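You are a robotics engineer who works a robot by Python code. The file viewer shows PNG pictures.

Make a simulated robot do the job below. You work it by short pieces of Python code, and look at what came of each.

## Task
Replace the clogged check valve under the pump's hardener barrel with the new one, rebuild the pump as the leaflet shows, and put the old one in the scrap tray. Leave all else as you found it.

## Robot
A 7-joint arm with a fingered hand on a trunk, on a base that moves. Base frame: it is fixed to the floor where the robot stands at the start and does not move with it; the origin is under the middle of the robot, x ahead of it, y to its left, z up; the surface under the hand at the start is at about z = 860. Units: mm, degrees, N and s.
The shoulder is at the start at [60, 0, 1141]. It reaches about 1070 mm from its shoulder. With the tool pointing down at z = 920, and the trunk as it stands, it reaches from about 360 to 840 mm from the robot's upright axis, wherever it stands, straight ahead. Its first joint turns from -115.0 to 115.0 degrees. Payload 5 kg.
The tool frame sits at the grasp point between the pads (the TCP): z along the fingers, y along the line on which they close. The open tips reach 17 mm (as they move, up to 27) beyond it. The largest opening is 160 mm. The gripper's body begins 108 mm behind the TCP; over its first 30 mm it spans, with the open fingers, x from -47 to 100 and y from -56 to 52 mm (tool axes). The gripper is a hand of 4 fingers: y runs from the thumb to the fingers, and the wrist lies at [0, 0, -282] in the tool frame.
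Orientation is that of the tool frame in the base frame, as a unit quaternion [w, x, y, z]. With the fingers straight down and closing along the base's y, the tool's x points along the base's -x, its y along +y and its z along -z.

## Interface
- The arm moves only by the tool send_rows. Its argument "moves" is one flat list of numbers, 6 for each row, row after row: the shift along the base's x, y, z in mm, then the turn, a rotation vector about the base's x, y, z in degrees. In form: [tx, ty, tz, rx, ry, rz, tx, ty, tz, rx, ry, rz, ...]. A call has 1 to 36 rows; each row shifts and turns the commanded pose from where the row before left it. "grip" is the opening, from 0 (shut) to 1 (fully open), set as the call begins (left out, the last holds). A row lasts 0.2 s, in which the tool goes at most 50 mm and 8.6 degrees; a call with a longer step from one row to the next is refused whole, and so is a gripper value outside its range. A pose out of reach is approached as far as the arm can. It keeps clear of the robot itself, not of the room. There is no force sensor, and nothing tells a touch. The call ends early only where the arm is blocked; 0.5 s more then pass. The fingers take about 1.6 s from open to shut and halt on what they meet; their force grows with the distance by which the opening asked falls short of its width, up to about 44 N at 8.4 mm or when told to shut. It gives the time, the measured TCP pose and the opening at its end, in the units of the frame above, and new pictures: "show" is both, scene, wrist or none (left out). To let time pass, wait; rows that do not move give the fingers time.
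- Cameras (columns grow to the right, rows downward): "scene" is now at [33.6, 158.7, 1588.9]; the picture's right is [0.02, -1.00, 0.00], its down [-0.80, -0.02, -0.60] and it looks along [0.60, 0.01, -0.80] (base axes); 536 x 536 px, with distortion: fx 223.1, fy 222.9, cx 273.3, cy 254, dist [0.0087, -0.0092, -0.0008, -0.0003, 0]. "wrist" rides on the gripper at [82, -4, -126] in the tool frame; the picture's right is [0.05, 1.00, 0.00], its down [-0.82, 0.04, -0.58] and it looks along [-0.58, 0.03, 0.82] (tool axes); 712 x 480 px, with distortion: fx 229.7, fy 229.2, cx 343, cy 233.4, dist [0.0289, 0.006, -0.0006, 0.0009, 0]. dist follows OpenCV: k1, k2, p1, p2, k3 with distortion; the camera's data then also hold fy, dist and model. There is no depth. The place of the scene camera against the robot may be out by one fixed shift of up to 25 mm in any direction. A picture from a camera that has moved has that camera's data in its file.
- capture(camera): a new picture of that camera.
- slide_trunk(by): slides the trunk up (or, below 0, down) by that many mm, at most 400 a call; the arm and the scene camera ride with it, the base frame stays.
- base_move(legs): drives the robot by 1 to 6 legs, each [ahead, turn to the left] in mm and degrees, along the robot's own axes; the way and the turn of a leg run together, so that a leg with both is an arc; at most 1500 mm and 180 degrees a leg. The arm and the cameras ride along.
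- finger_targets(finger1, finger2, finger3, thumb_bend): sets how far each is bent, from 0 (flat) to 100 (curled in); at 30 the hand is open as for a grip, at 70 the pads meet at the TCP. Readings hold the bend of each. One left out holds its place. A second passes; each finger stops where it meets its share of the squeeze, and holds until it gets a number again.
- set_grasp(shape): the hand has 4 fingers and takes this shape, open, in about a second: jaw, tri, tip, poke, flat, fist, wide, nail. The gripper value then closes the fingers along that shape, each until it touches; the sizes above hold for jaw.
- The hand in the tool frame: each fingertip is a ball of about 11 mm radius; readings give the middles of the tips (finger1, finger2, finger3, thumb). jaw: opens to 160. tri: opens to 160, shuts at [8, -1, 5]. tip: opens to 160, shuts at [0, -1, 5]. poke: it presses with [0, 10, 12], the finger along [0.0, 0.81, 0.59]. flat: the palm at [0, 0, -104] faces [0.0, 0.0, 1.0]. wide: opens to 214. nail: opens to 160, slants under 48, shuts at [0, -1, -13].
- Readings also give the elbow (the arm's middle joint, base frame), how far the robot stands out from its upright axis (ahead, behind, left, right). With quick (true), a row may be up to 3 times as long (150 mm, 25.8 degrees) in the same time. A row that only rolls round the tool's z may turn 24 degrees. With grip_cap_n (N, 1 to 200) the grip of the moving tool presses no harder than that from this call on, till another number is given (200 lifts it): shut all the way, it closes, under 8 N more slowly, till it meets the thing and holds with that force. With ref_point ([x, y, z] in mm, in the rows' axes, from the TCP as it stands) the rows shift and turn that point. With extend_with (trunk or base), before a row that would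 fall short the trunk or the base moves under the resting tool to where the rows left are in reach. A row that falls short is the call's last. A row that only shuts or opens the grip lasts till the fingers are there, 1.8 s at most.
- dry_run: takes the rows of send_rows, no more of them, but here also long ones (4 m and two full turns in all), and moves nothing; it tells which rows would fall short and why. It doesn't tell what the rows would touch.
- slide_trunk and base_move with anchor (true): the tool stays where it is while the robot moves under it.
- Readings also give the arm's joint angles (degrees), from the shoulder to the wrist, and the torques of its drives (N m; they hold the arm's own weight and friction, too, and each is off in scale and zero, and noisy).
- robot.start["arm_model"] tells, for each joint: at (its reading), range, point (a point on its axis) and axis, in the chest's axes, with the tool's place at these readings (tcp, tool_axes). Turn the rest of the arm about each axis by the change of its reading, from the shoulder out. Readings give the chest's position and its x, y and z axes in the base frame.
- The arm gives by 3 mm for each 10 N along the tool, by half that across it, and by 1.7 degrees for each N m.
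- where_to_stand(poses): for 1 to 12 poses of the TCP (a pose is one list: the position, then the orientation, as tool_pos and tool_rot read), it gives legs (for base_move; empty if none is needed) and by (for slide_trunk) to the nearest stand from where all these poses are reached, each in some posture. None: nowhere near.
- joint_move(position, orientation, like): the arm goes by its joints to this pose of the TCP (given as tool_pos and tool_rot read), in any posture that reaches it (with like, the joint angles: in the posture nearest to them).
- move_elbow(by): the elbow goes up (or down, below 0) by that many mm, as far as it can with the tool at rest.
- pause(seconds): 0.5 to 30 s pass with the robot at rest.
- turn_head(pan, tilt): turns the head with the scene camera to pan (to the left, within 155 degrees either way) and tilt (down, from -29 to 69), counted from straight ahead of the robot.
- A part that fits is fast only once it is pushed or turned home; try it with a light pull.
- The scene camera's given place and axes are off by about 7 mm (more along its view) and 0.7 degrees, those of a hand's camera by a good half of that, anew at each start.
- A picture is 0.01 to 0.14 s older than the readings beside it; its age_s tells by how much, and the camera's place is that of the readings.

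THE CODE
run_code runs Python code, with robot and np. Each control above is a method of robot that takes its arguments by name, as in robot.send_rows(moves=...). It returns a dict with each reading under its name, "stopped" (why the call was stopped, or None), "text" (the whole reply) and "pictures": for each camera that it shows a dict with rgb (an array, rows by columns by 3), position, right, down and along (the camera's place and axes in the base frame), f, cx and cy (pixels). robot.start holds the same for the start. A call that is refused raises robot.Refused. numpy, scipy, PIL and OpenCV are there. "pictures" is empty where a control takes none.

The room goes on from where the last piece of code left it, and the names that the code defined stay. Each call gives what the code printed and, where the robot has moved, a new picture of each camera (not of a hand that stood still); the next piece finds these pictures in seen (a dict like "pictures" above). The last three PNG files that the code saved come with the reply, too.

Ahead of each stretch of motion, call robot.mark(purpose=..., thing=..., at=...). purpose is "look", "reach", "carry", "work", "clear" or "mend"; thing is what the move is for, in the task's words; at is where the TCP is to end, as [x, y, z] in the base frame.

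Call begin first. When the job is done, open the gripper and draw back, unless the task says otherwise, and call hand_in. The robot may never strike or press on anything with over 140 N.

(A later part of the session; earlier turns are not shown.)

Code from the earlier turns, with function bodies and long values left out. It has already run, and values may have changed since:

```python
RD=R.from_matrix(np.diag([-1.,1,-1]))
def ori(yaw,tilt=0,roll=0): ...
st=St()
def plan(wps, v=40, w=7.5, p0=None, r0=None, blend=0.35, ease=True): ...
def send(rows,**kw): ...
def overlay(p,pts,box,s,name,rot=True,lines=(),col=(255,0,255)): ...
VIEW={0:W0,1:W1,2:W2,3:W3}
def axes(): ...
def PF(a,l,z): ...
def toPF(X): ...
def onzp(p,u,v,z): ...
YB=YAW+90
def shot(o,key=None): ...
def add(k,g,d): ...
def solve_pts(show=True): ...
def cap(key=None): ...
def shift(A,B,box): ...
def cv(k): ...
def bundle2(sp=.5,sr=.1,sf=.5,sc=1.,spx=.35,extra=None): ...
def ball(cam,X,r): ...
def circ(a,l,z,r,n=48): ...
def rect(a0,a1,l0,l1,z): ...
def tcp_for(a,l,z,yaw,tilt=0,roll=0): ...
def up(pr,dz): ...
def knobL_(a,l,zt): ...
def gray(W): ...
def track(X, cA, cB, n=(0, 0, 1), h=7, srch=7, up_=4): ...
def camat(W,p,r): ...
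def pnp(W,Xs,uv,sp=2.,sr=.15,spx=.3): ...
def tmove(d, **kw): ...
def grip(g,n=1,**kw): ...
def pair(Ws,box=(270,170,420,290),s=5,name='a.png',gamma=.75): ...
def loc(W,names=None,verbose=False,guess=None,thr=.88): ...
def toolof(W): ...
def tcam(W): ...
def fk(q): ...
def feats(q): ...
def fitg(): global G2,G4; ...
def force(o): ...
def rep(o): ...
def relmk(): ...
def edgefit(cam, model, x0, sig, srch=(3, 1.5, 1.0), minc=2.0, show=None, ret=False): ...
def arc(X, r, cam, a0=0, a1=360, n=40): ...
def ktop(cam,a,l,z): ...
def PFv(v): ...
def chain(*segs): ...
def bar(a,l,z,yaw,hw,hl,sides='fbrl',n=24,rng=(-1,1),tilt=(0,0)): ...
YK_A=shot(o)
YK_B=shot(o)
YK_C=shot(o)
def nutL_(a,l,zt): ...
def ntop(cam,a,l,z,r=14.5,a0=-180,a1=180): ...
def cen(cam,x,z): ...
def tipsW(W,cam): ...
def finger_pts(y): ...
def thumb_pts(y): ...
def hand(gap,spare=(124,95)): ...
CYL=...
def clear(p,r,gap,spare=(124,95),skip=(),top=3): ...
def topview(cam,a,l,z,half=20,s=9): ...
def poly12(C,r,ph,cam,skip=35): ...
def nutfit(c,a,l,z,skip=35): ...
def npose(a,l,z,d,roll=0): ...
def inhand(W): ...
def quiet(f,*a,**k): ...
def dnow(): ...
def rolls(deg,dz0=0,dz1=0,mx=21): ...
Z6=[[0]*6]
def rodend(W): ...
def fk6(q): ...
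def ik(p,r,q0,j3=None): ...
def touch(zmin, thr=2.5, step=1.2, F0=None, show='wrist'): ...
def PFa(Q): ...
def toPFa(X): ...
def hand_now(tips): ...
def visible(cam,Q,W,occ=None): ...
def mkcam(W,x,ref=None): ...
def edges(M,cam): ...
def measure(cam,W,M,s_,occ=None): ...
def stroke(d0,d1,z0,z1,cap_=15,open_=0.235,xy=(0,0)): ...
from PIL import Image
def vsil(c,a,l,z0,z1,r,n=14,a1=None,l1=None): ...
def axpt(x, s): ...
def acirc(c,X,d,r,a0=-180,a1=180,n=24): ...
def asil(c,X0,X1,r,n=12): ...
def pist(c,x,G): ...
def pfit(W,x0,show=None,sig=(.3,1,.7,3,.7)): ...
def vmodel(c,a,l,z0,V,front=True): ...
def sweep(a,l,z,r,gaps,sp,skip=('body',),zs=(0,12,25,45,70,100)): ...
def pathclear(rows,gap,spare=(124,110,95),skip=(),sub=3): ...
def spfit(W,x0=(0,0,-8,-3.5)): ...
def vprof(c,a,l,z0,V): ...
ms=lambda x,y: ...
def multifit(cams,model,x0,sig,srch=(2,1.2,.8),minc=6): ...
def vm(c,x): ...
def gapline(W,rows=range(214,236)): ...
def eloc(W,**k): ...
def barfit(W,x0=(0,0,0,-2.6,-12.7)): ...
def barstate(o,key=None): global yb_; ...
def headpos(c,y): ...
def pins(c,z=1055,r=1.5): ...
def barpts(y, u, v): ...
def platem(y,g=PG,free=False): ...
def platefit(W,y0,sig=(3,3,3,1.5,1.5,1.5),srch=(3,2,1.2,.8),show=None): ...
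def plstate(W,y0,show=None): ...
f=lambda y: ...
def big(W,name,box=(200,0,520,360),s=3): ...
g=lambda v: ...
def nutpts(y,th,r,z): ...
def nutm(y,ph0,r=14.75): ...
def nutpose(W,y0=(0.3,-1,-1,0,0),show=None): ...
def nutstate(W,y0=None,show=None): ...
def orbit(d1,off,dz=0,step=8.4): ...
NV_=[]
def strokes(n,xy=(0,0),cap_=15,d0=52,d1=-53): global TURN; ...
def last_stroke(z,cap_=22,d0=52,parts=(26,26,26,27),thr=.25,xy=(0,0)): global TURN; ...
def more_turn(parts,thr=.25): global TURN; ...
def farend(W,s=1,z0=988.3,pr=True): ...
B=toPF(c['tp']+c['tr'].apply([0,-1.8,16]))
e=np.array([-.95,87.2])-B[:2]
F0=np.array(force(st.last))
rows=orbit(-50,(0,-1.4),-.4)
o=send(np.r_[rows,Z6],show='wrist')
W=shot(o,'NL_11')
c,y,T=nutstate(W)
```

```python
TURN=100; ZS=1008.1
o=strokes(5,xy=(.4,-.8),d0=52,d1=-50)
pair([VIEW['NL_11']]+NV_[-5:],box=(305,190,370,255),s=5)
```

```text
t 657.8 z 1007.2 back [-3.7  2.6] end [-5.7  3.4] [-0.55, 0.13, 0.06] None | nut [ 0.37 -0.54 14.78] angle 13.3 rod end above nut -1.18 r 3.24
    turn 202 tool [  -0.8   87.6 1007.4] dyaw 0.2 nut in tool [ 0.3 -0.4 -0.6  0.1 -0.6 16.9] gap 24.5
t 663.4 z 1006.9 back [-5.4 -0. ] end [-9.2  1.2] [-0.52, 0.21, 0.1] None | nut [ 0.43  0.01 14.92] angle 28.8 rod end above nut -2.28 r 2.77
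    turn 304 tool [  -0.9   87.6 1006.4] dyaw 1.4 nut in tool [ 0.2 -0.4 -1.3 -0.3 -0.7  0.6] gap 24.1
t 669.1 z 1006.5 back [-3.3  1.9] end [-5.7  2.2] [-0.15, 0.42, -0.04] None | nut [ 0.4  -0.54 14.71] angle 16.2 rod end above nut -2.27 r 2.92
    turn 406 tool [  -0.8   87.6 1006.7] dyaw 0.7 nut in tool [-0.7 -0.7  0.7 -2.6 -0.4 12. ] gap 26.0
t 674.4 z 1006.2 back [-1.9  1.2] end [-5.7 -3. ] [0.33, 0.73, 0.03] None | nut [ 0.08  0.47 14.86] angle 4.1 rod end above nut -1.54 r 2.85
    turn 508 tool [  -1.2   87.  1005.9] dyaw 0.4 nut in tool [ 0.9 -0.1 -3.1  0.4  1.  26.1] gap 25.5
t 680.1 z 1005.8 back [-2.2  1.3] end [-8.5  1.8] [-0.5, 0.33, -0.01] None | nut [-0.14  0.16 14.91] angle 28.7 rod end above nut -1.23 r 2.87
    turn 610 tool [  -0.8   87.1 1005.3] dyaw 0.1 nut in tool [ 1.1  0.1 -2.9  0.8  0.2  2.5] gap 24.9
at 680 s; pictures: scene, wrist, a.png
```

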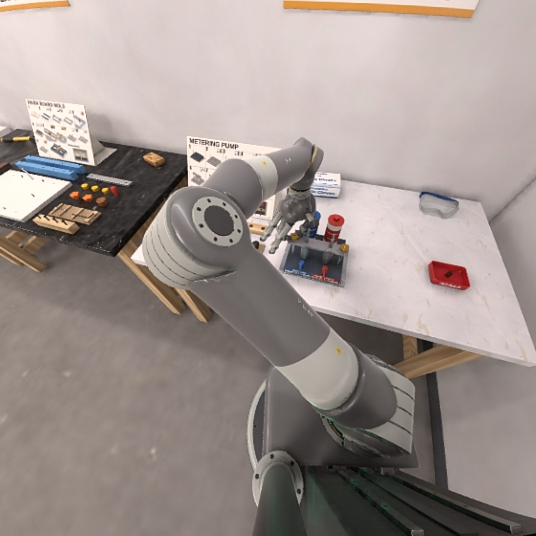

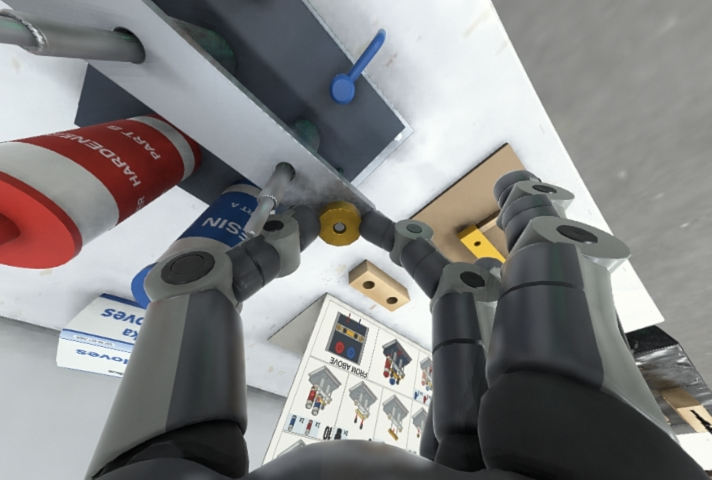

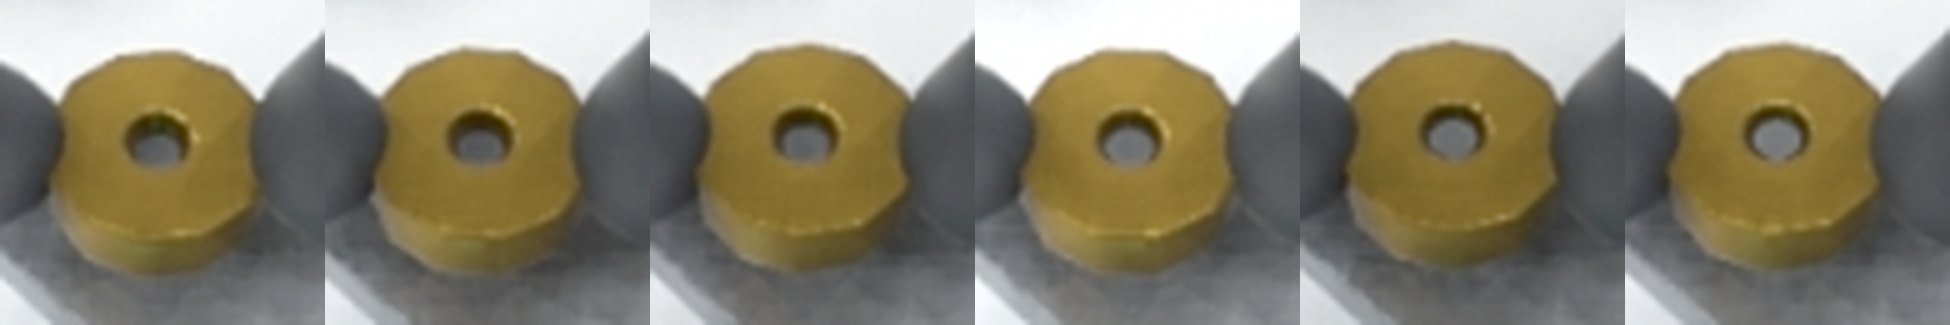

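```python
ZS=1008.5
o=strokes(7,d0=52,d1=-50)
pair(NV_[-7:],box=(305,190,370,255),s=4)
```

```text
t 685.4 z 1005.9 back [-1.3  0.8] end [-8.9 -0.3] [-0.55, 0.21, -0.04] None | nut [ 0.56 -0.5  14.72] angle 18.4 rod end above nut -1.21 r 2.90
    turn 712 tool [  -0.8   87.8 1005.5] dyaw 0.2 nut in tool [-0.6 -0.9  0.5 -2.8 -0.2 10. ] gap 24.0
t 691.2 z 1005.5 back [-1.6  1.7] end [-3.6  1.9] [-0.52, 0.17, 0.04] None | nut [ 0.12 -0.68 14.79] angle 6.5 rod end above nut -0.77 r 2.91
    turn 814 tool [  -0.6   87.5 1005.3] dyaw 0.1 nut in tool [ 0.2 -0.4 -0.5 -2.   0.1 22.3] gap 25.9
t 696.6 z 1005.2 back [-5.4  1.8] end [-5.3  2.9] [-0.74, 0.04, 0.0] None | nut [ 0.7  -0.77 14.84] angle 20.8 rod end above nut -0.54 r 2.93
    turn 916 tool [  -0.8   88.1 1004.7] dyaw 1.0 nut in tool [ 0.5 -0.8 -0.6  0.  -0.9  8.8] gap 25.9
t 702.6 z 1004.8 back [-6.6  1.2] end [-7.1  1.2] [-0.21, 0.05, -0.07] None | nut [-0.07  0.05 14.82] angle 8.0 rod end above nut -0.16 r 2.98
    turn 1018 tool [  -1.    87.  1004.4] dyaw 0.2 nut in tool [ 0.6  0.1 -1.9  0.5  0.2 21.7] gap 23.9
t 708.1 z 1004.5 back [-5.5  2.2] end [-9.2 -3.1] [-0.01, 0.64, 0.1] None | nut [-0.02  0.32 14.89] angle 5.1 rod end above nut 0.10 r 2.99
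    turn 1120 tool [  -1.    87.  1003.7] dyaw 1.3 nut in tool [ 0.3  0.  -1.8  0.3 -0.3 25.5] gap 23.8
t 713.9 z 1004.1 back [-5.   2.2] end [-6.9  3. ] [-0.48, 0.34, 0.12] None | nut [-0.   -0.44 14.84] angle 24.7 rod end above nut 0.42 r 2.97
    turn 1222 tool [  -0.6   87.3 1003.8] dyaw 0.2 nut in tool [ 1.2  0.  -2.1  0.4  0.  35.1] gap 24.5
t 719.6 z 1003.8 back [-6.7  2.8] end [-4.1  0.8] [-0.43, 0.19, 0.02] None | nut [ 0.52 -0.34 14.8 ] angle 11.5 rod end above nut 0.62 r 2.93
    turn 1324 tool [  -0.9   87.8 1003.2] dyaw 0.7 nut in tool [ 0.1 -0.6 -0.8 -0.6 -0.4 17.1] gap 23.5
at 720 s; pictures: scene, wrist, a.png
```

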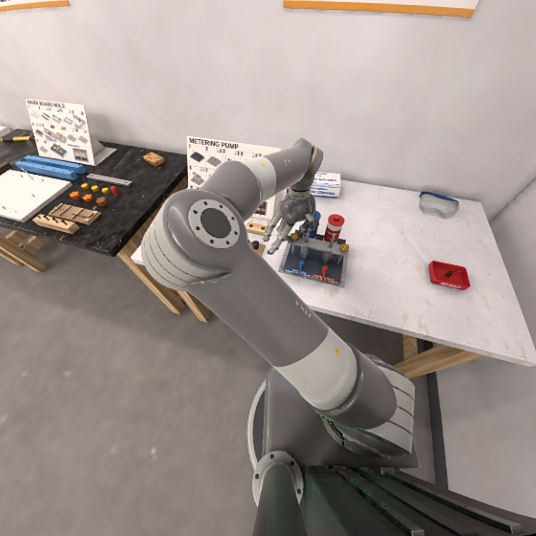

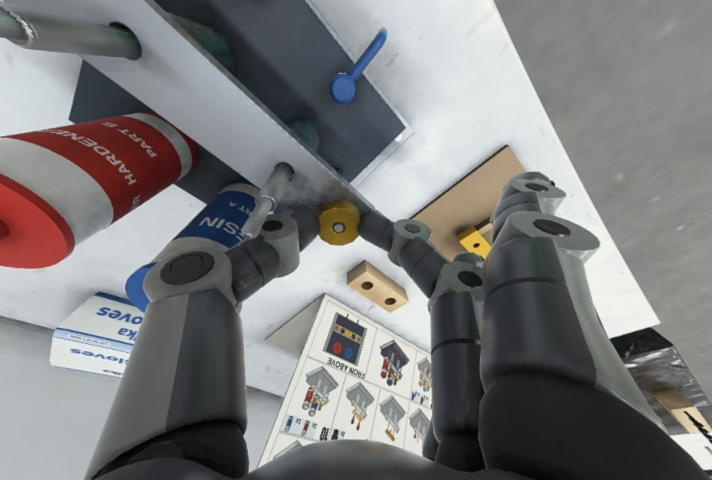

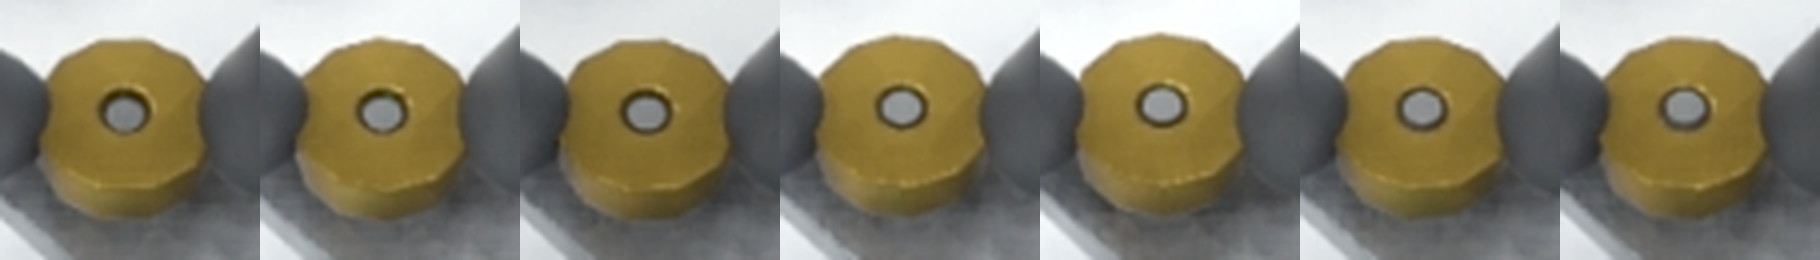

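```python
n0=len(NV_); o=last_stroke(1003.6,cap_=22,parts=(34,34,34),thr=.2)
if abs(o['joint torques'][6])<=.2:
    o=last_stroke(1003.4,cap_=22,parts=(20,20,20,21,21),thr=.2)
pair(NV_[n0:][-6:],box=(305,190,370,255),s=5); print(TURN)
```

```text
closed [-0.2, -0.08, 0.11] [ 0.8 -1.1 -2.  -0.6 -0.5  4.1] gap 25.1
d 18 T [-0.59, 0.03, 0.05] F [-5.3 -0.9] nut [ 0.5 -0.6 -1.2 -1.6  0.7  3. ] dyaw 0.3 gap 25.1 [-0.1, 20.5, 6.0] [0.2, -25.2, 2.1] nut [ 0.64 -0.37 14.72] angle 26.0 rod end above nut 0.74 r 2.99
d -16 T [-0.99, 0.33, 0.09] F [-8.   0.4] nut [ 0.  -0.7 -0.5  3.4 -0.5 33.8] dyaw 0.3 gap 24.7 [-0.1, 20.5, 6.0] [0.2, -25.2, 2.1] nut [ 0.75 -0.28 14.86] angle 24.2 rod end above nut 0.73 r 3.01
d -50 T [-0.74, 0.12, 0.02] F [-7.9  0.1] nut [ 0.  -0.6 -0.2 -0.1 -1.5  3.7] dyaw 1.8 gap 24.7 [-0.1, 20.5, 6.0] [0.2, -25.2, 2.1] nut [ 0.58 -0.49 14.84] angle 26.5 rod end above nut 0.89 r 2.92
closed [-0.6, -0.59, 0.16] [-0.4 -1.  -0.5 -0.5 -1.6 17.1] gap 25.4
d 32 T [0.06, 0.24, 0.06] F [-6.2 -2.7] nut [-0.2 -0.8 -0.9  0.6 -1.4 16.2] dyaw 1.1 gap 25.2 [0.0, 21.1, 6.1] [0.0, -24.7, 3.5] nut [ 0.83  0.17 14.87] angle 13.1 rod end above nut 0.69 r 3.00
d 12 T [0.27, 0.18, 0.1] F [-6.9 -2.7] nut [-0.2 -0.4 -0.8 -1.2  0.5 17.2] dyaw 1.3 gap 25.2 [0.0, 21.1, 6.1] [0.0, -24.7, 3.5] nut [ 0.27  0.07 14.71] angle 12.4 rod end above nut 0.95 r 2.99
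d -8 T [-0.12, 0.09, 0.0] F [-8.9 -1.2] nut [-0.7 -0.8  0.1  2.7 -0.3 16.3] dyaw 0.1 gap 25.3 [-0.4, 22.3, 5.4] [0.0, -24.7, 3.5] nut [ 0.47 -0.21 14.47] angle 13.9 rod end above nut 1.19 r 3.03
d -29 T [0.05, 0.21, 0.06] F [-7.2 -0.3] nut [ 0.5 -0.  -1.6  0.3 -0.3 13.4] dyaw 0.2 gap 25.3 [-0.1, 22.9, 6.1] [0.0, -24.7, 3.5] nut [ 0.02 -0.04 14.87] angle 16.5 rod end above nut 0.88 r 2.99
d -50 T [0.44, 0.76, 0.17] F [-8.8 -2.9] nut [ 0.3  0.  -2.5  0.6  1.1  7.9] dyaw 0.2 gap 24.1 [-0.1, 22.9, 6.1] [-0.1, -24.0, 4.5] nut [ 0.01  0.68 14.75] angle 23.4 rod end above nut 1.14 r 2.91
1528
at 736 s; pictures: scene, wrist, a.png
```

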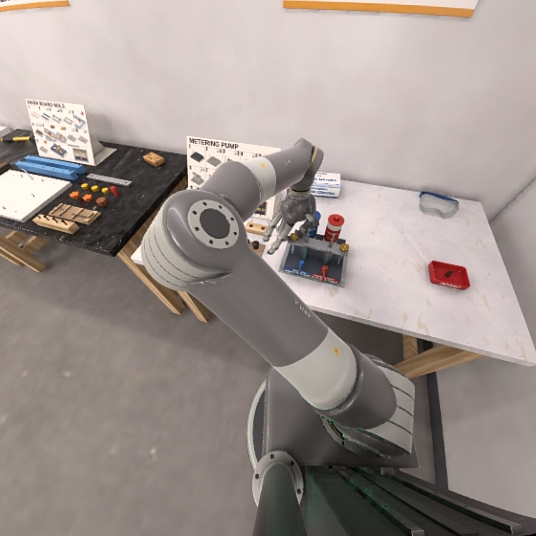

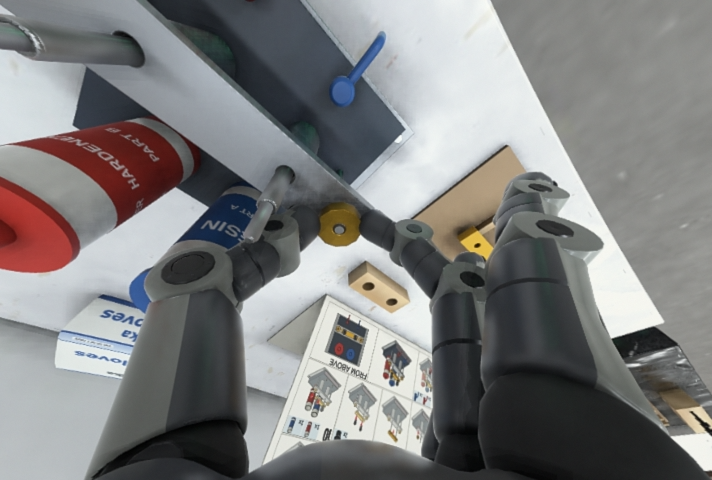

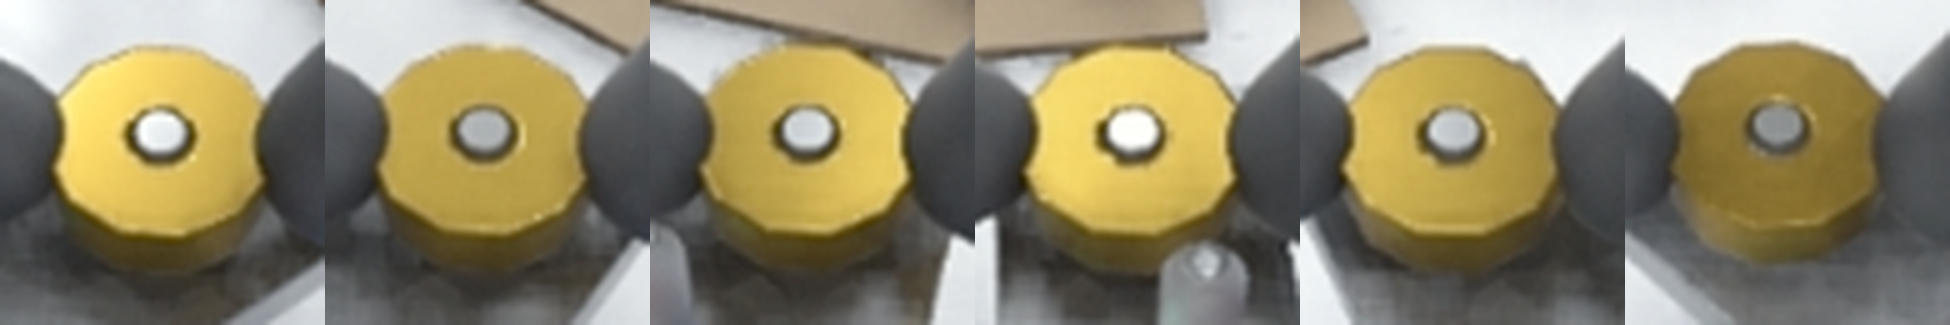

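```python
n0=len(NV_); o=last_stroke(1003.4,cap_=28,d0=20,parts=(10,10,10,10),thr=.33)
pair(NV_[n0:][-6:],box=(305,190,370,255),s=5); print(TURN)
```

```text
closed [-0.14, -0.13, -0.05] [-1.  -0.1  1.3 -1.5 -0.7 15.1] gap 25.0
d 10 T [0.32, 0.17, 0.17] F [-6.1 -0.5] nut [-1.  -0.   1.5 -1.9 -0.7  7.5] dyaw 1.5 gap 25.0 [0.7, 21.5, 5.3] [0.3, -24.8, 2.9] nut [ 0.22 -0.56 14.56] angle 20.7 rod end above nut 1.11 r 2.94
d 0 T [0.42, 0.38, 0.27] F [-8.6 -0.5] nut [-0.9 -0.1  1.6 -1.8  0.2  7.8] dyaw 1.2 gap 25.1 [0.7, 21.5, 5.3] [0.3, -24.8, 2.9] nut [ 0.32 -0.92 14.35] angle 22.5 rod end above nut 1.30 r 3.01
d -10 T [-0.17, 0.24, 0.23] F [-2.5  3.5] nut [ 0.5 -0.2 -0.8  2.4  2.1  5.4] dyaw 1.9 gap 25.3 [0.7, 21.5, 5.3] [0.4, -22.8, 3.4] nut [ 0.11 -0.82 14.28] angle 24.5 rod end above nut 1.36 r 3.04
d -20 T [0.29, -0.09, 0.29] F [-8.   2.6] nut [ 0.5 -0.2 -0.8  2.8  1.6 35.7] dyaw 1.5 gap 25.4 [0.7, 21.5, 5.3] [-0.3, -24.4, 2.2] nut [-0.05 -0.44 14.73] angle 25.7 rod end above nut 0.82 r 2.98
1568
at 743 s; pictures: scene, wrist, a.png
```

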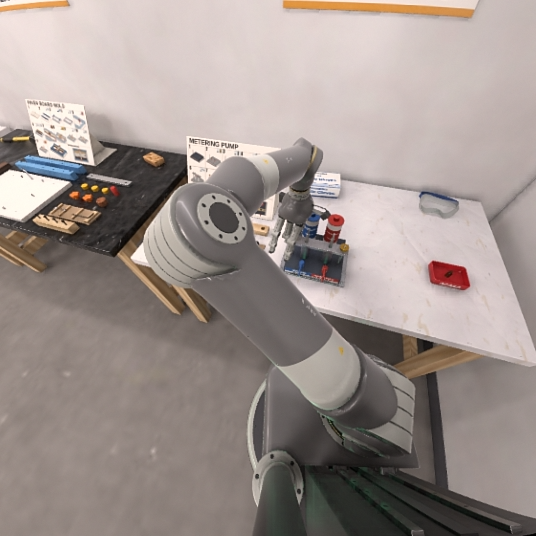

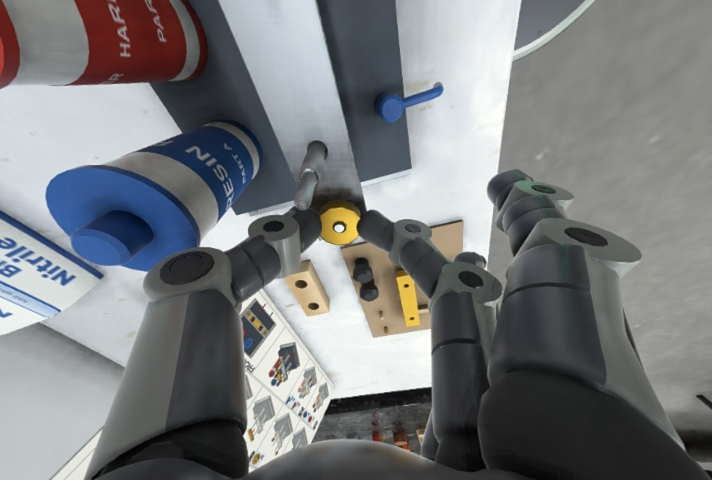

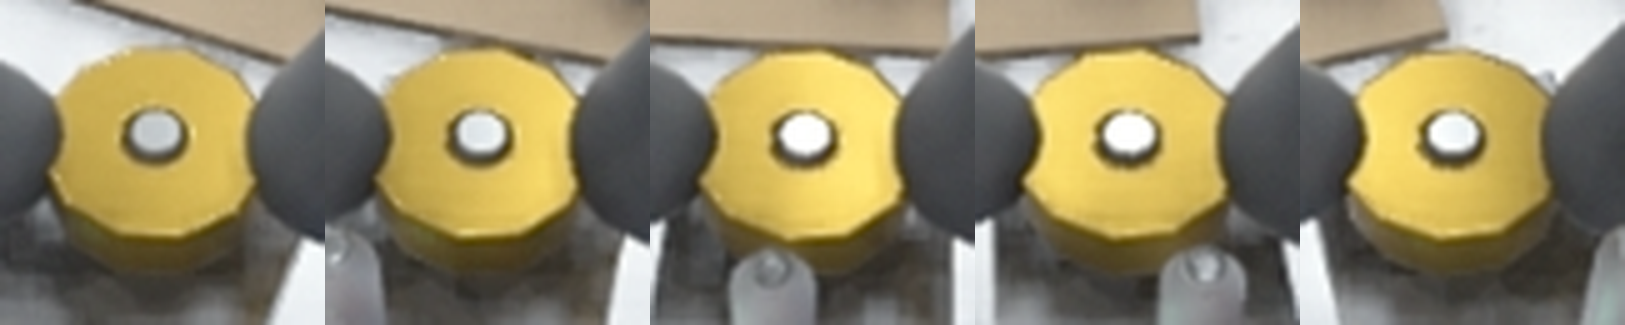

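```python
CYL['nutL']=(-.95,87.2,15,988,1005)
robot.mark(purpose='clear',thing='thumb nut',at=[float(x) for x in st.p+[0,0,70]])
o=grip(0.245,1)
r1=plan([(PF(2,88.9,1086),None),(PF(1.5,-86.7,1086),ori(YB+13)),(PF(1.5,-86.7,1025),None),(PF(1.5,-86.7,1003.9),None)],v=36,blend=.4)[0]
print(pathclear(r1,39,spare=(124,),skip=('plate',)),len(r1))
robot.mark(purpose='reach',thing='thumb nut',at=[float(x) for x in PF(1.5,-86.7,1003.9)])
r1=chain(([(PF(2,88.9,1086),None),(PF(1.5,-86.7,1086),ori(YB+13)),(PF(1.5,-86.7,1022),None)],dict(v=36,blend=.4)),([(PF(1.5,-86.7,1003.9),None)],dict(v=9,ease=False)))
print(pathclear(r1,39,spare=(124,),skip=('plate',)),len(r1))
o=send(np.r_[r1,Z6],show='wrist'); W=shot(o,'NR_12'); c=eloc(W); y=nutpose(W); inhand(W)
c=quiet(eloc,W); overlay(c,[],(200,170,420,450),3.6,'a.png',lines=[rect(-20,19,-105,105,988.3)]); print(farend(W))
```

```text
t 744.9 cmd PF [   2.    88.9 1003. ] err [-2.9 -0.   1.3] gap 38.7 Fup [-5.6, 2.6] J7 30.8 T567 [-0.04, -0.11, -0.02] T1 0.09 stop None
[(3.4, 'nutR', 'f2_0', 10), (3.5, 'nutL', 'f2_0', 0), (26.1, 'rodB', 'f2_0', 4), (26.9, 'rodR', 'f2_0', 6)] 11
[(3.4, 'nutR', 'f2_0', 12), (3.5, 'nutL', 'f2_0', 0), (26.1, 'rodB', 'f2_0', 4), (27.0, 'rodR', 'f2_0', 6)] 13
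t 748.1 cmd PF [   1.5  -86.7 1003.9] err [-4.1 -2.8  2.7] gap 38.7 Fup [-9.2, 2.9] J7 -23.0 T567 [-0.14, 0.01, -0.02] T1 -0.09 stop None
   cam-tool err [-2.66 -1.38  2.82] [ 0.08  0.09 -0.11] PF [  -0.7  -88.7 1006.7] tips [[30.0, 122.6, -12.9], [0.0, 29.5, 5.7], [-30.9, 123.3, -14.0], [-0.1, -31.9, 4.0]] bend [2.0, 60.0, 2.0, 60.0]
   eloc n=164 mad 0.14 tool PF [  -1.64  -88.94 1005.69] vis-cmd [-3.14 -2.24  1.79] [ 0.06  0.17 -0.03]
nut pose in tool [-4.21 -2.01  8.64 -0.75 -5.96 15.22] bottom [-5.82 -1.81 24.05]
nut [ 2.04 -1.88 14.49] angle 12.6 rod end above nut 0.35 r 2.93
988.52
at 748 s; pictures: scene, wrist, a.png
```

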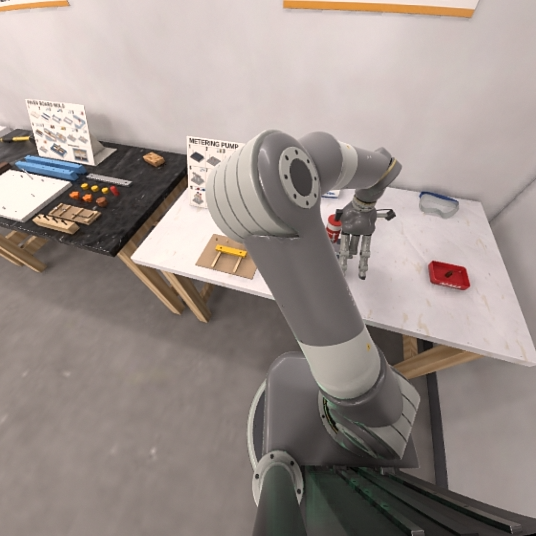

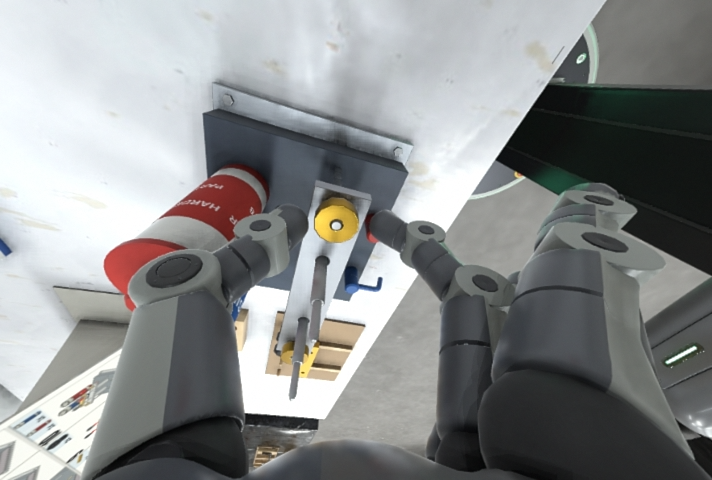

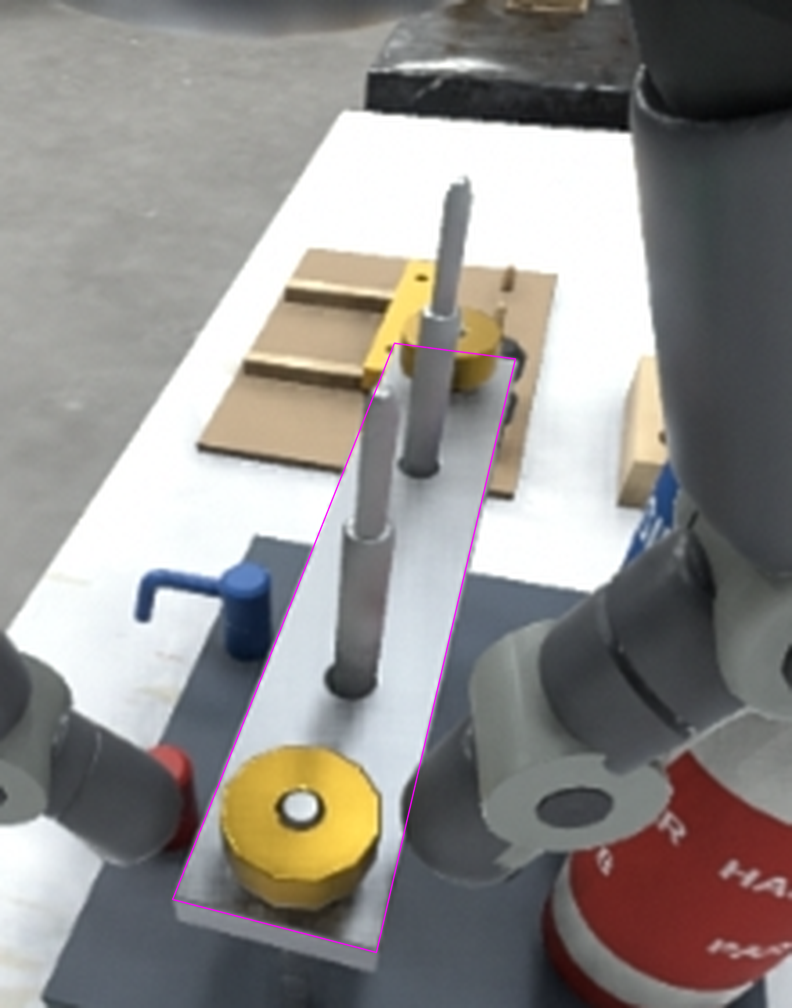

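```python
o=send([list(PFv([1.2,.3,-2.6]))+[0,0,0]]+Z6,show='wrist'); W=shot(o); c=eloc(W)
robot.mark(purpose='work',thing='thumb nut',at=[float(x) for x in st.p])
if abs(c['tp'][2]-1002.8)<1.3:
    n0=len(NV_); o=quiet(send,Z6,grip=0,grip_cap_n=28,show='wrist'); W=quiet(shot,o); NV_.append(W); inhand(W); print(o['joint torques'][4:])
    o=more_turn((10,10,10),thr=.27)
    pair(NV_[n0:][-6:],box=(305,190,370,255),s=5)
```

```text
t 748.5 cmd PF [   2.7  -86.4 1001.3] err [-3.  -2.   0.6] gap 38.7 Fup [-7.1, 2.3] J7 -23.3 T567 [-0.16, -0.03, 0.04] T1 0.14 stop None
   cam-tool err [-3.46 -1.85  1.39] [ 0.13  0.07 -0.03] PF [  -0.2  -89.1 1002.7] tips [[30.0, 122.6, -12.9], [0.0, 29.5, 5.7], [-30.9, 123.3, -14.0], [-0.1, -31.9, 4.0]] bend [2.0, 60.0, 2.0, 60.0]
   eloc n=165 mad 0.14 tool PF [  -0.97  -88.59 1003.09] vis-cmd [-3.67 -2.19  1.79] [0.09 0.14 0.02]
nut [ 0.3   0.12 14.87] angle 13.6 rod end above nut 0.44 r 3.04
[-0.07, -0.07, 0.0]
d 3 T [-0.08, -0.09, 0.04] F [-5.4  1. ] nut [ 1.7 -0.2 -3.4  0.8  0.4 33.7] dyaw 0.4 gap 21.4 [0.6, 17.9, 5.4] [-0.1, -20.5, 3.9] nut [ 0.33 -0.   14.85] angle 23.6 rod end above nut 0.51 r 3.06
d -7 T [0.13, -0.02, 0.22] F [-8.8 -1.2] nut [-1.4 -0.3  1.4  3.5 -1.7 31.8] dyaw 0.7 gap 20.8 [0.6, 17.9, 5.4] [-0.1, -20.5, 3.9] nut [-0.05  0.12 14.95] angle 28.0 rod end above nut 0.41 r 3.07
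d -17 T [0.32, 0.15, 0.25] F [-6.2  1.5] nut [-0.5 -0.1  0.   4.7 -1.2 32.3] dyaw 1.5 gap 20.8 [0.6, 17.9, 5.4] [-0.1, -20.5, 3.9] nut [-0.15  0.07 14.96] angle 28.2 rod end above nut 0.51 r 3.05
at 753 s; pictures: scene, wrist, a.png
```

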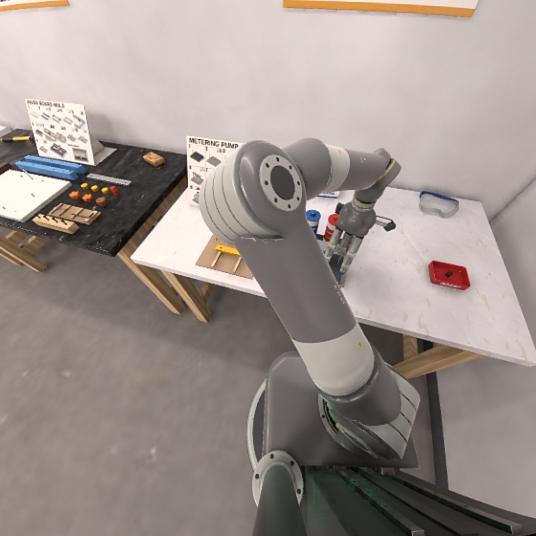

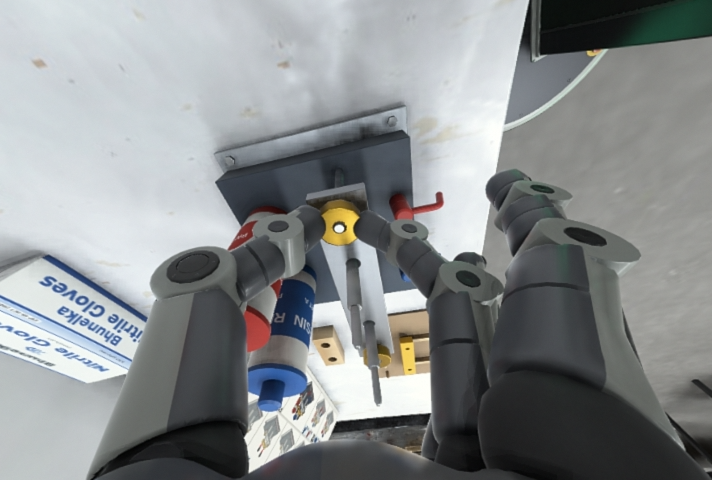

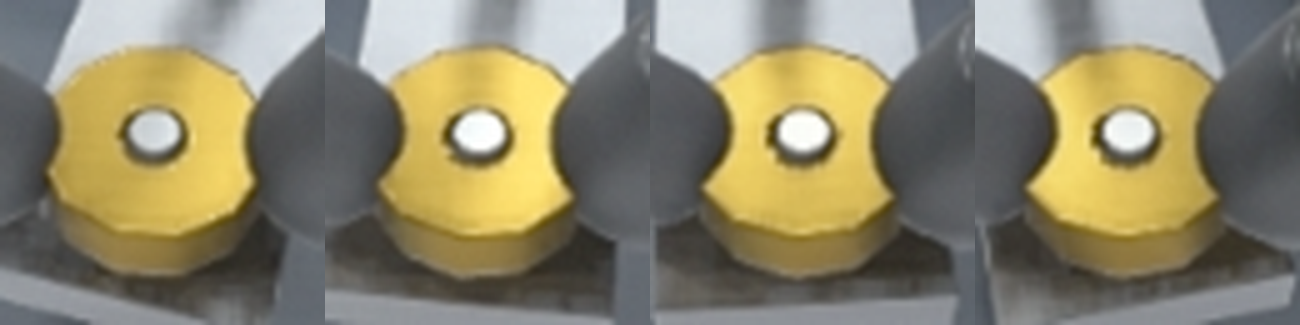

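```python
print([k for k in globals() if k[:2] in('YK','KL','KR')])
f_=lambda v:(toPF(v[0]).round(1),np.degrees((v[1]*RD.inv()).as_rotvec()).round(1)) if isinstance(v,tuple) else toPF(v).round(1)
for k in ('YK','YKm','KL','KLm','KR','KRm'): print(k,f_(globals()[k]))
robot.mark(purpose='clear',thing='thumb nut',at=[float(x) for x in st.p+[0,0,80]])
o=grip(0.25,1)
r1=plan([(PF(2.7,-86.4,1088),None),(PF(-20,150,1088),ori(YB-4)),(PF(-44.5,331.5,1010),ori(YB)),(PF(-44.5,331.5,950),None)],v=42,blend=.4)[0]
print(pathclear(r1,40,spare=(124,),skip=('plate',)),len(r1)); print(clear(PF(-44.5,331.5,950),ori(YB),160,spare=(None,135)))
robot.mark(purpose='reach',thing='yoke',at=[float(x) for x in PF(-44.5,331.5,887)])
o=send(r1)
o=robot.set_grasp(shape='jaw'); rep(o); st.last=o
W=cap('YK_5'); 
ims=[np.array(Image.fromarray(g(v)['rgb']).crop((230,60,460,400)).resize((460,680),Image.LANCZOS).rotate(180)) for v in (YK_A,YK_B,YK_C,W)]
Image.fromarray(np.concatenate(ims,1)).save('a.png')
```

```text
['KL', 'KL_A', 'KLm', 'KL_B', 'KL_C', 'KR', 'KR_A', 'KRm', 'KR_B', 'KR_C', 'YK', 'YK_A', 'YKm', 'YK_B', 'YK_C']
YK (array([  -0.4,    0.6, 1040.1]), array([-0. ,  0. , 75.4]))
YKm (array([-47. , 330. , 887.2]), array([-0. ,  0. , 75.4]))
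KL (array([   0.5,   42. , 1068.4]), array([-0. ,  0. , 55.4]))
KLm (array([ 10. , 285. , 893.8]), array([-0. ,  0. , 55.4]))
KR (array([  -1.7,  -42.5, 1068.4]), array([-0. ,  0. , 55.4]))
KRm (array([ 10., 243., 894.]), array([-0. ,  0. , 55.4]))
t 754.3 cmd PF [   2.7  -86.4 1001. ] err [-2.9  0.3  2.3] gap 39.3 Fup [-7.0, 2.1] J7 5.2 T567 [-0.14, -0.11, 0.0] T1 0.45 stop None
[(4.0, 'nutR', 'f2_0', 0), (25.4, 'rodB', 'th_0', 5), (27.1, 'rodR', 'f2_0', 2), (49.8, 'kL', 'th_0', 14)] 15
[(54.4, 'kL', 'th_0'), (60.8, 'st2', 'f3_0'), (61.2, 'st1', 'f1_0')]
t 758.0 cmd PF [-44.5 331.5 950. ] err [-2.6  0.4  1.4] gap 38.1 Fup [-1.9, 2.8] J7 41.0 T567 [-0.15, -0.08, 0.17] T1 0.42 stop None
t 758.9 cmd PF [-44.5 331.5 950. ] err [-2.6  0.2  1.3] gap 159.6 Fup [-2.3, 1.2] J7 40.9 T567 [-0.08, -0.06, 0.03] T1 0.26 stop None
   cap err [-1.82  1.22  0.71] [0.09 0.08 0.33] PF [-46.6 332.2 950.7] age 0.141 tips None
at 759 s; pictures: scene, wrist, a.png
```

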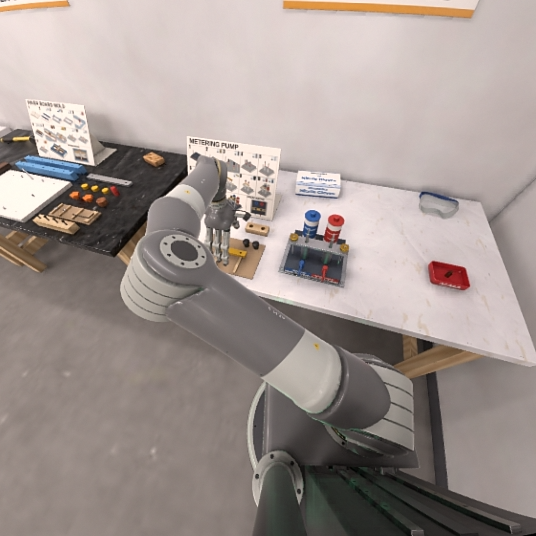

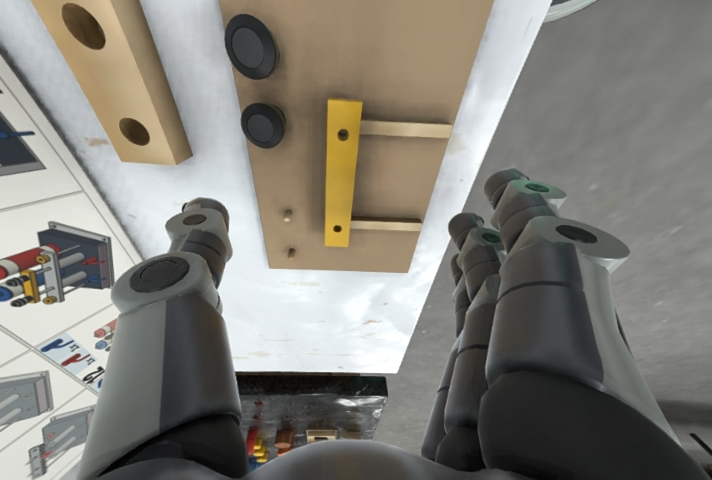

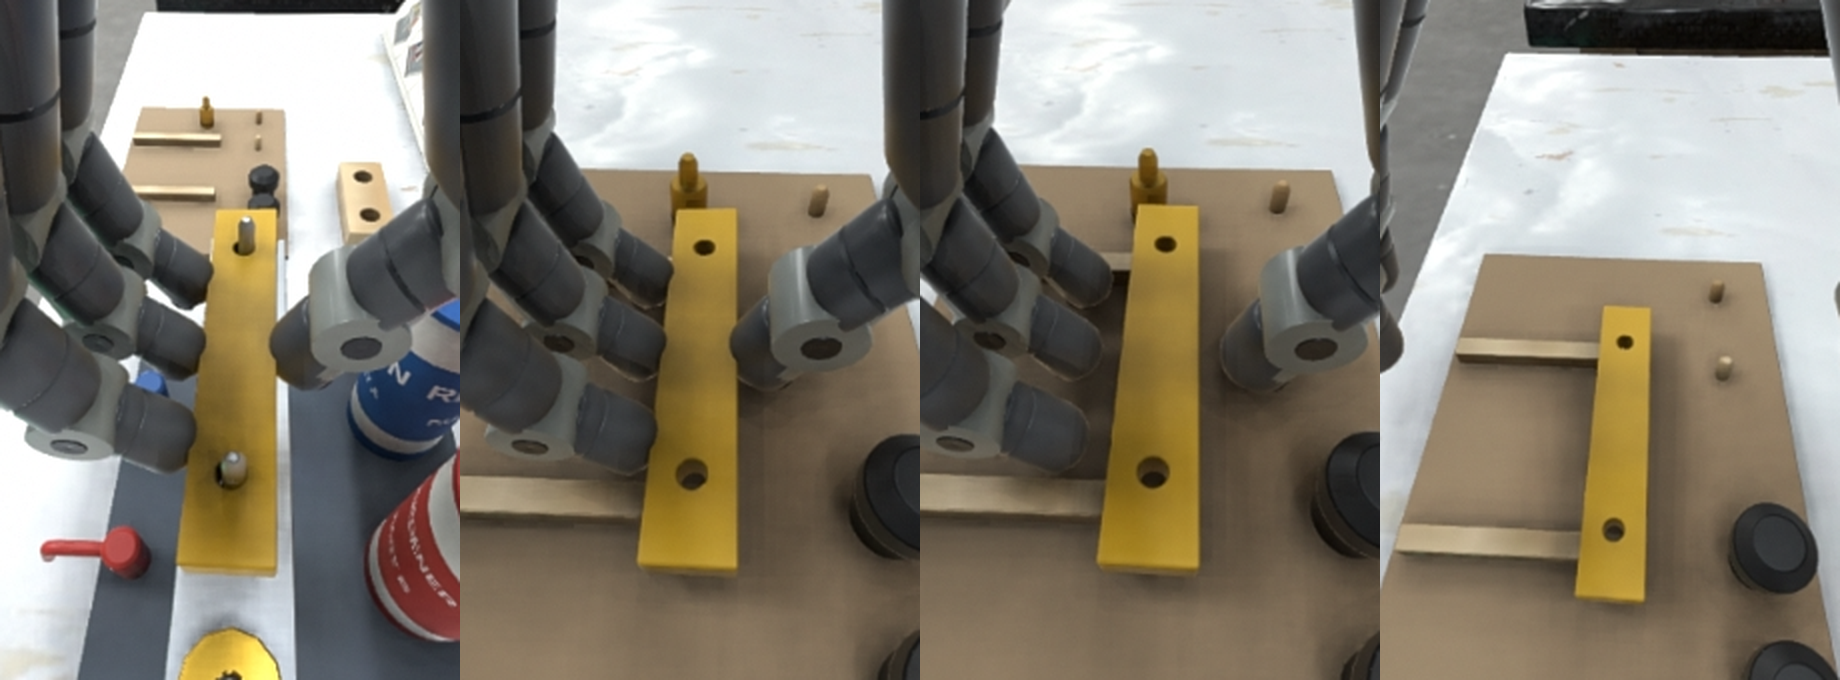

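```python
YG=dict(h=42.,r=4.25,hw=13.,hl=63.5)
def yokem(y,g=None,full=False):
    g=YG if g is None else g
    t=np.linspace(0,2*np.pi,20); L=[]
    for u0 in (g['h'],-g['h']): L.append(barpts(y,u0+g['r']*np.cos(t),g['r']*np.sin(t)))
    for u in (np.linspace(45,60,8),np.linspace(-60,-45,8)):
        for s in (1,-1): L.append(barpts(y,u,s*g['hw']+0*u))
    for u in (np.linspace(14,40,8),np.linspace(-40,-20,8)): L.append(barpts(y,u,-g['hw']+0*u))
    v=np.linspace(-11,11,8); L.append(barpts(y,-g['hl']+0*v,v)); L.append(barpts(y,g['hl']+0*v,v))
    return L
def yokefit(W,y0,sig=(3,3,3,1.5,1.5,1.5),srch=(4,2.5,1.5,.8),show=None):
    tc=tcam(W); y=edgefit(tc,yokem,y0,sig,srch=srch)
    if show: overlay(tc,[],(260,80,430,330),4,show,lines=yokem(y))
    return y
tc=tcam(g(YK_C))
z=edgefit(tc,lambda x:yokem(x[:6],dict(h=42.,r=x[6],hw=x[7],hl=x[8])),[0,-1,-1,0,0,0,4.25,13,63.5],[3,3,3,1,1,2,.5,1,2],srch=(4,2.5,1.5,.8))
YG.update(r=z[6],hw=z[7],hl=z[8])
yC=yokefit(g(YK_C),z[:6],show='a.png'); yB=yokefit(g(YK_B),z[:6]); yA=yokefit(g(YK_A),yB)
y=yokefit(W,[yC[0]+1,yC[1],yC[2]+63.5,0,0,yC[5]],show='b.png')
p,r=toolof(W); print('yoke PF',toPF(p+r.apply(y[:3])).round(1)); pC,rC=toolof(g(YK_C)); print('then',toPF(pC+rC.apply(yC[:3])).round(1),toPF(pC).round(1))
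Image.fromarray(np.concatenate([np.array(Image.open(n)) for n in('a.png','b.png')],1)).save('a.png')
```

```text
edgefit [ 0.26  0.23 -4.15 -0.16  0.05  0.07  4.14 11.8  63.7 ] n 104 / 104 mad 0.10
   edgefit [ 0.25  0.23 -4.15 -0.28  0.04  0.07] n 104 / 104 mad 0.10
   edgefit [ 0.13  0.67 -2.25  3.88  0.02 -0.04] n 104 / 104 mad 0.10
   edgefit [ 0.89  0.66 -3.41  3.35  0.79 -0.07] n 97 / 104 mad 0.11
   edgefit [ 0.71 -0.   59.05 -0.45  0.3   0.61] n 104 / 104 mad 0.11
yoke PF [-45.4 331.2 891.2]
then [-46.9 330.  891.8] [-46.7 330.3 887.7]
at 759 s; pictures: b.png, a.png
```

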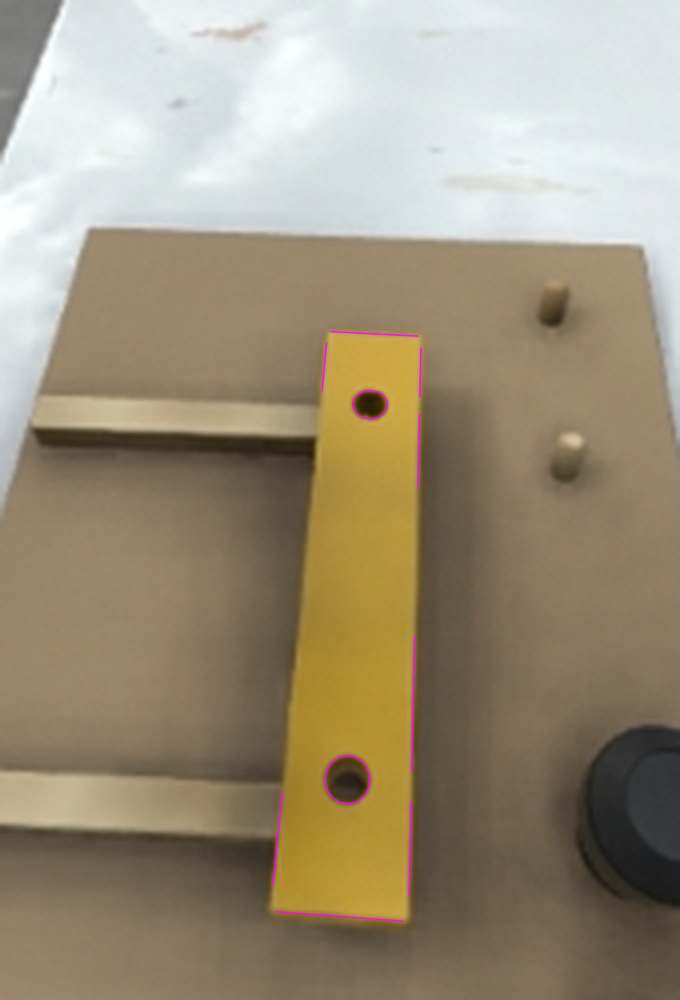

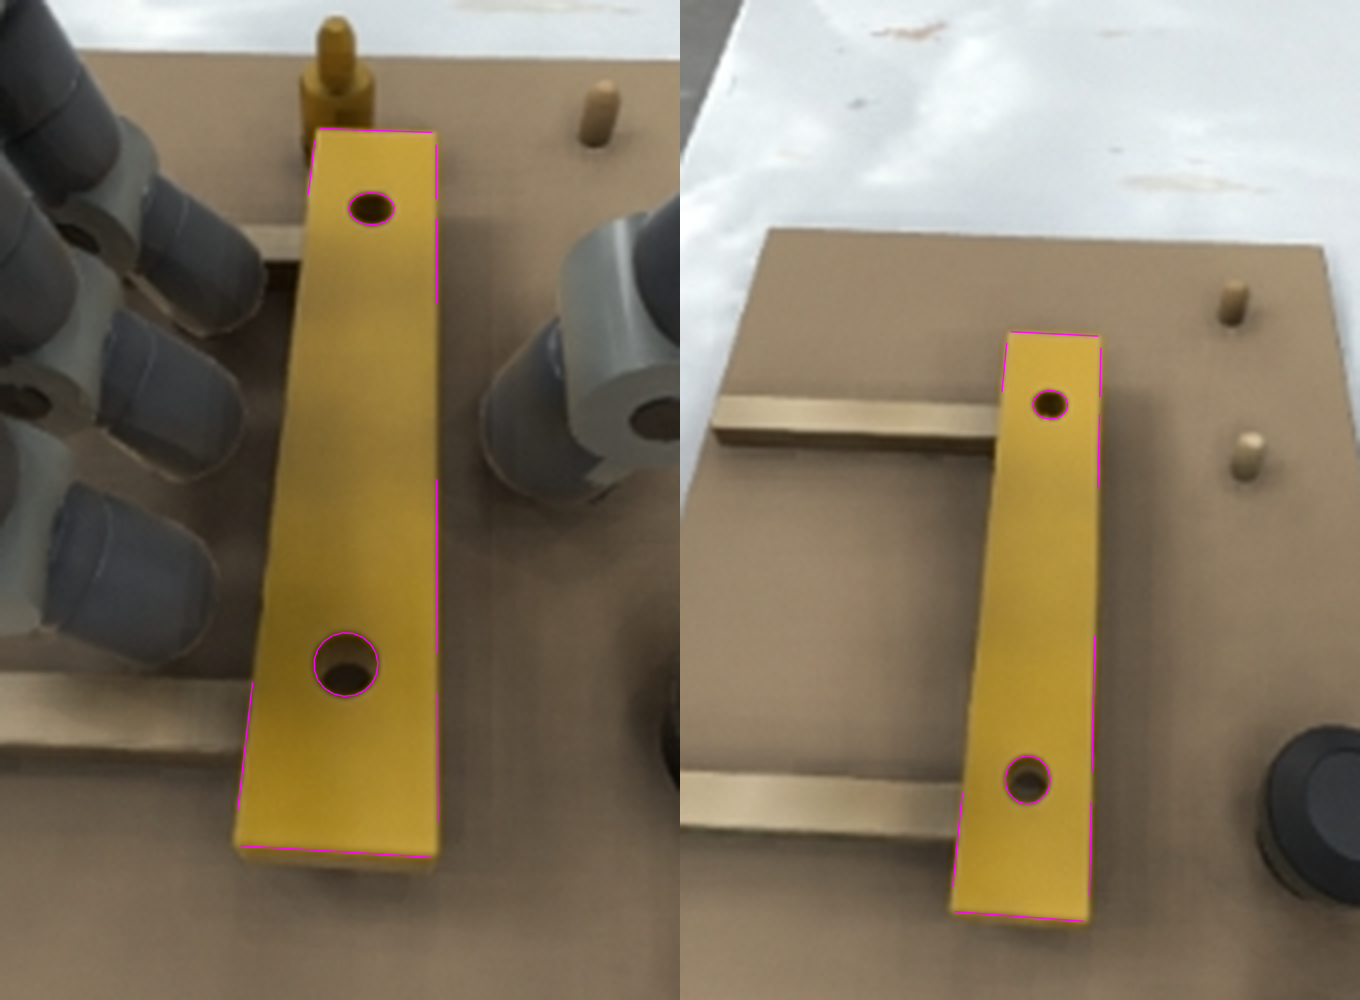

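```python
rows=plan([(st.p+st.r.apply([.5,-.2,49.5]),ori(YB-.5))],v=7.5)[0]
o=send(np.r_[rows,Z6],grip=0.26,show='wrist'); W=shot(o,'YK_6'); y=yokefit(W,[.2,.2,9.5,0,0,0],show='a.png')
```

```text
t 761.2 cmd PF [-44.3 331.  900.5] err [-2.8 -1.7  1.9] gap 44.4 Fup [-2.9, 4.2] J7 37.9 T567 [-0.06, -0.04, 0.02] T1 0.23 stop None
   cam-tool err [-1.44 -0.34  2.46] [0.09 0.22 0.22] PF [-45.6 330.3 903. ] tips [[29.9, 29.8, 5.8], [0.1, 30.2, 5.7], [-29.8, 29.8, 6.0], [0.6, -37.2, 3.5]] bend [60.0, 60.0, 60.0, 58.0]
   edgefit [-0.7  -0.22 10.91 -0.64  0.06  0.04] n 104 / 104 mad 0.10
at 761 s; pictures: scene, wrist, a.png
```

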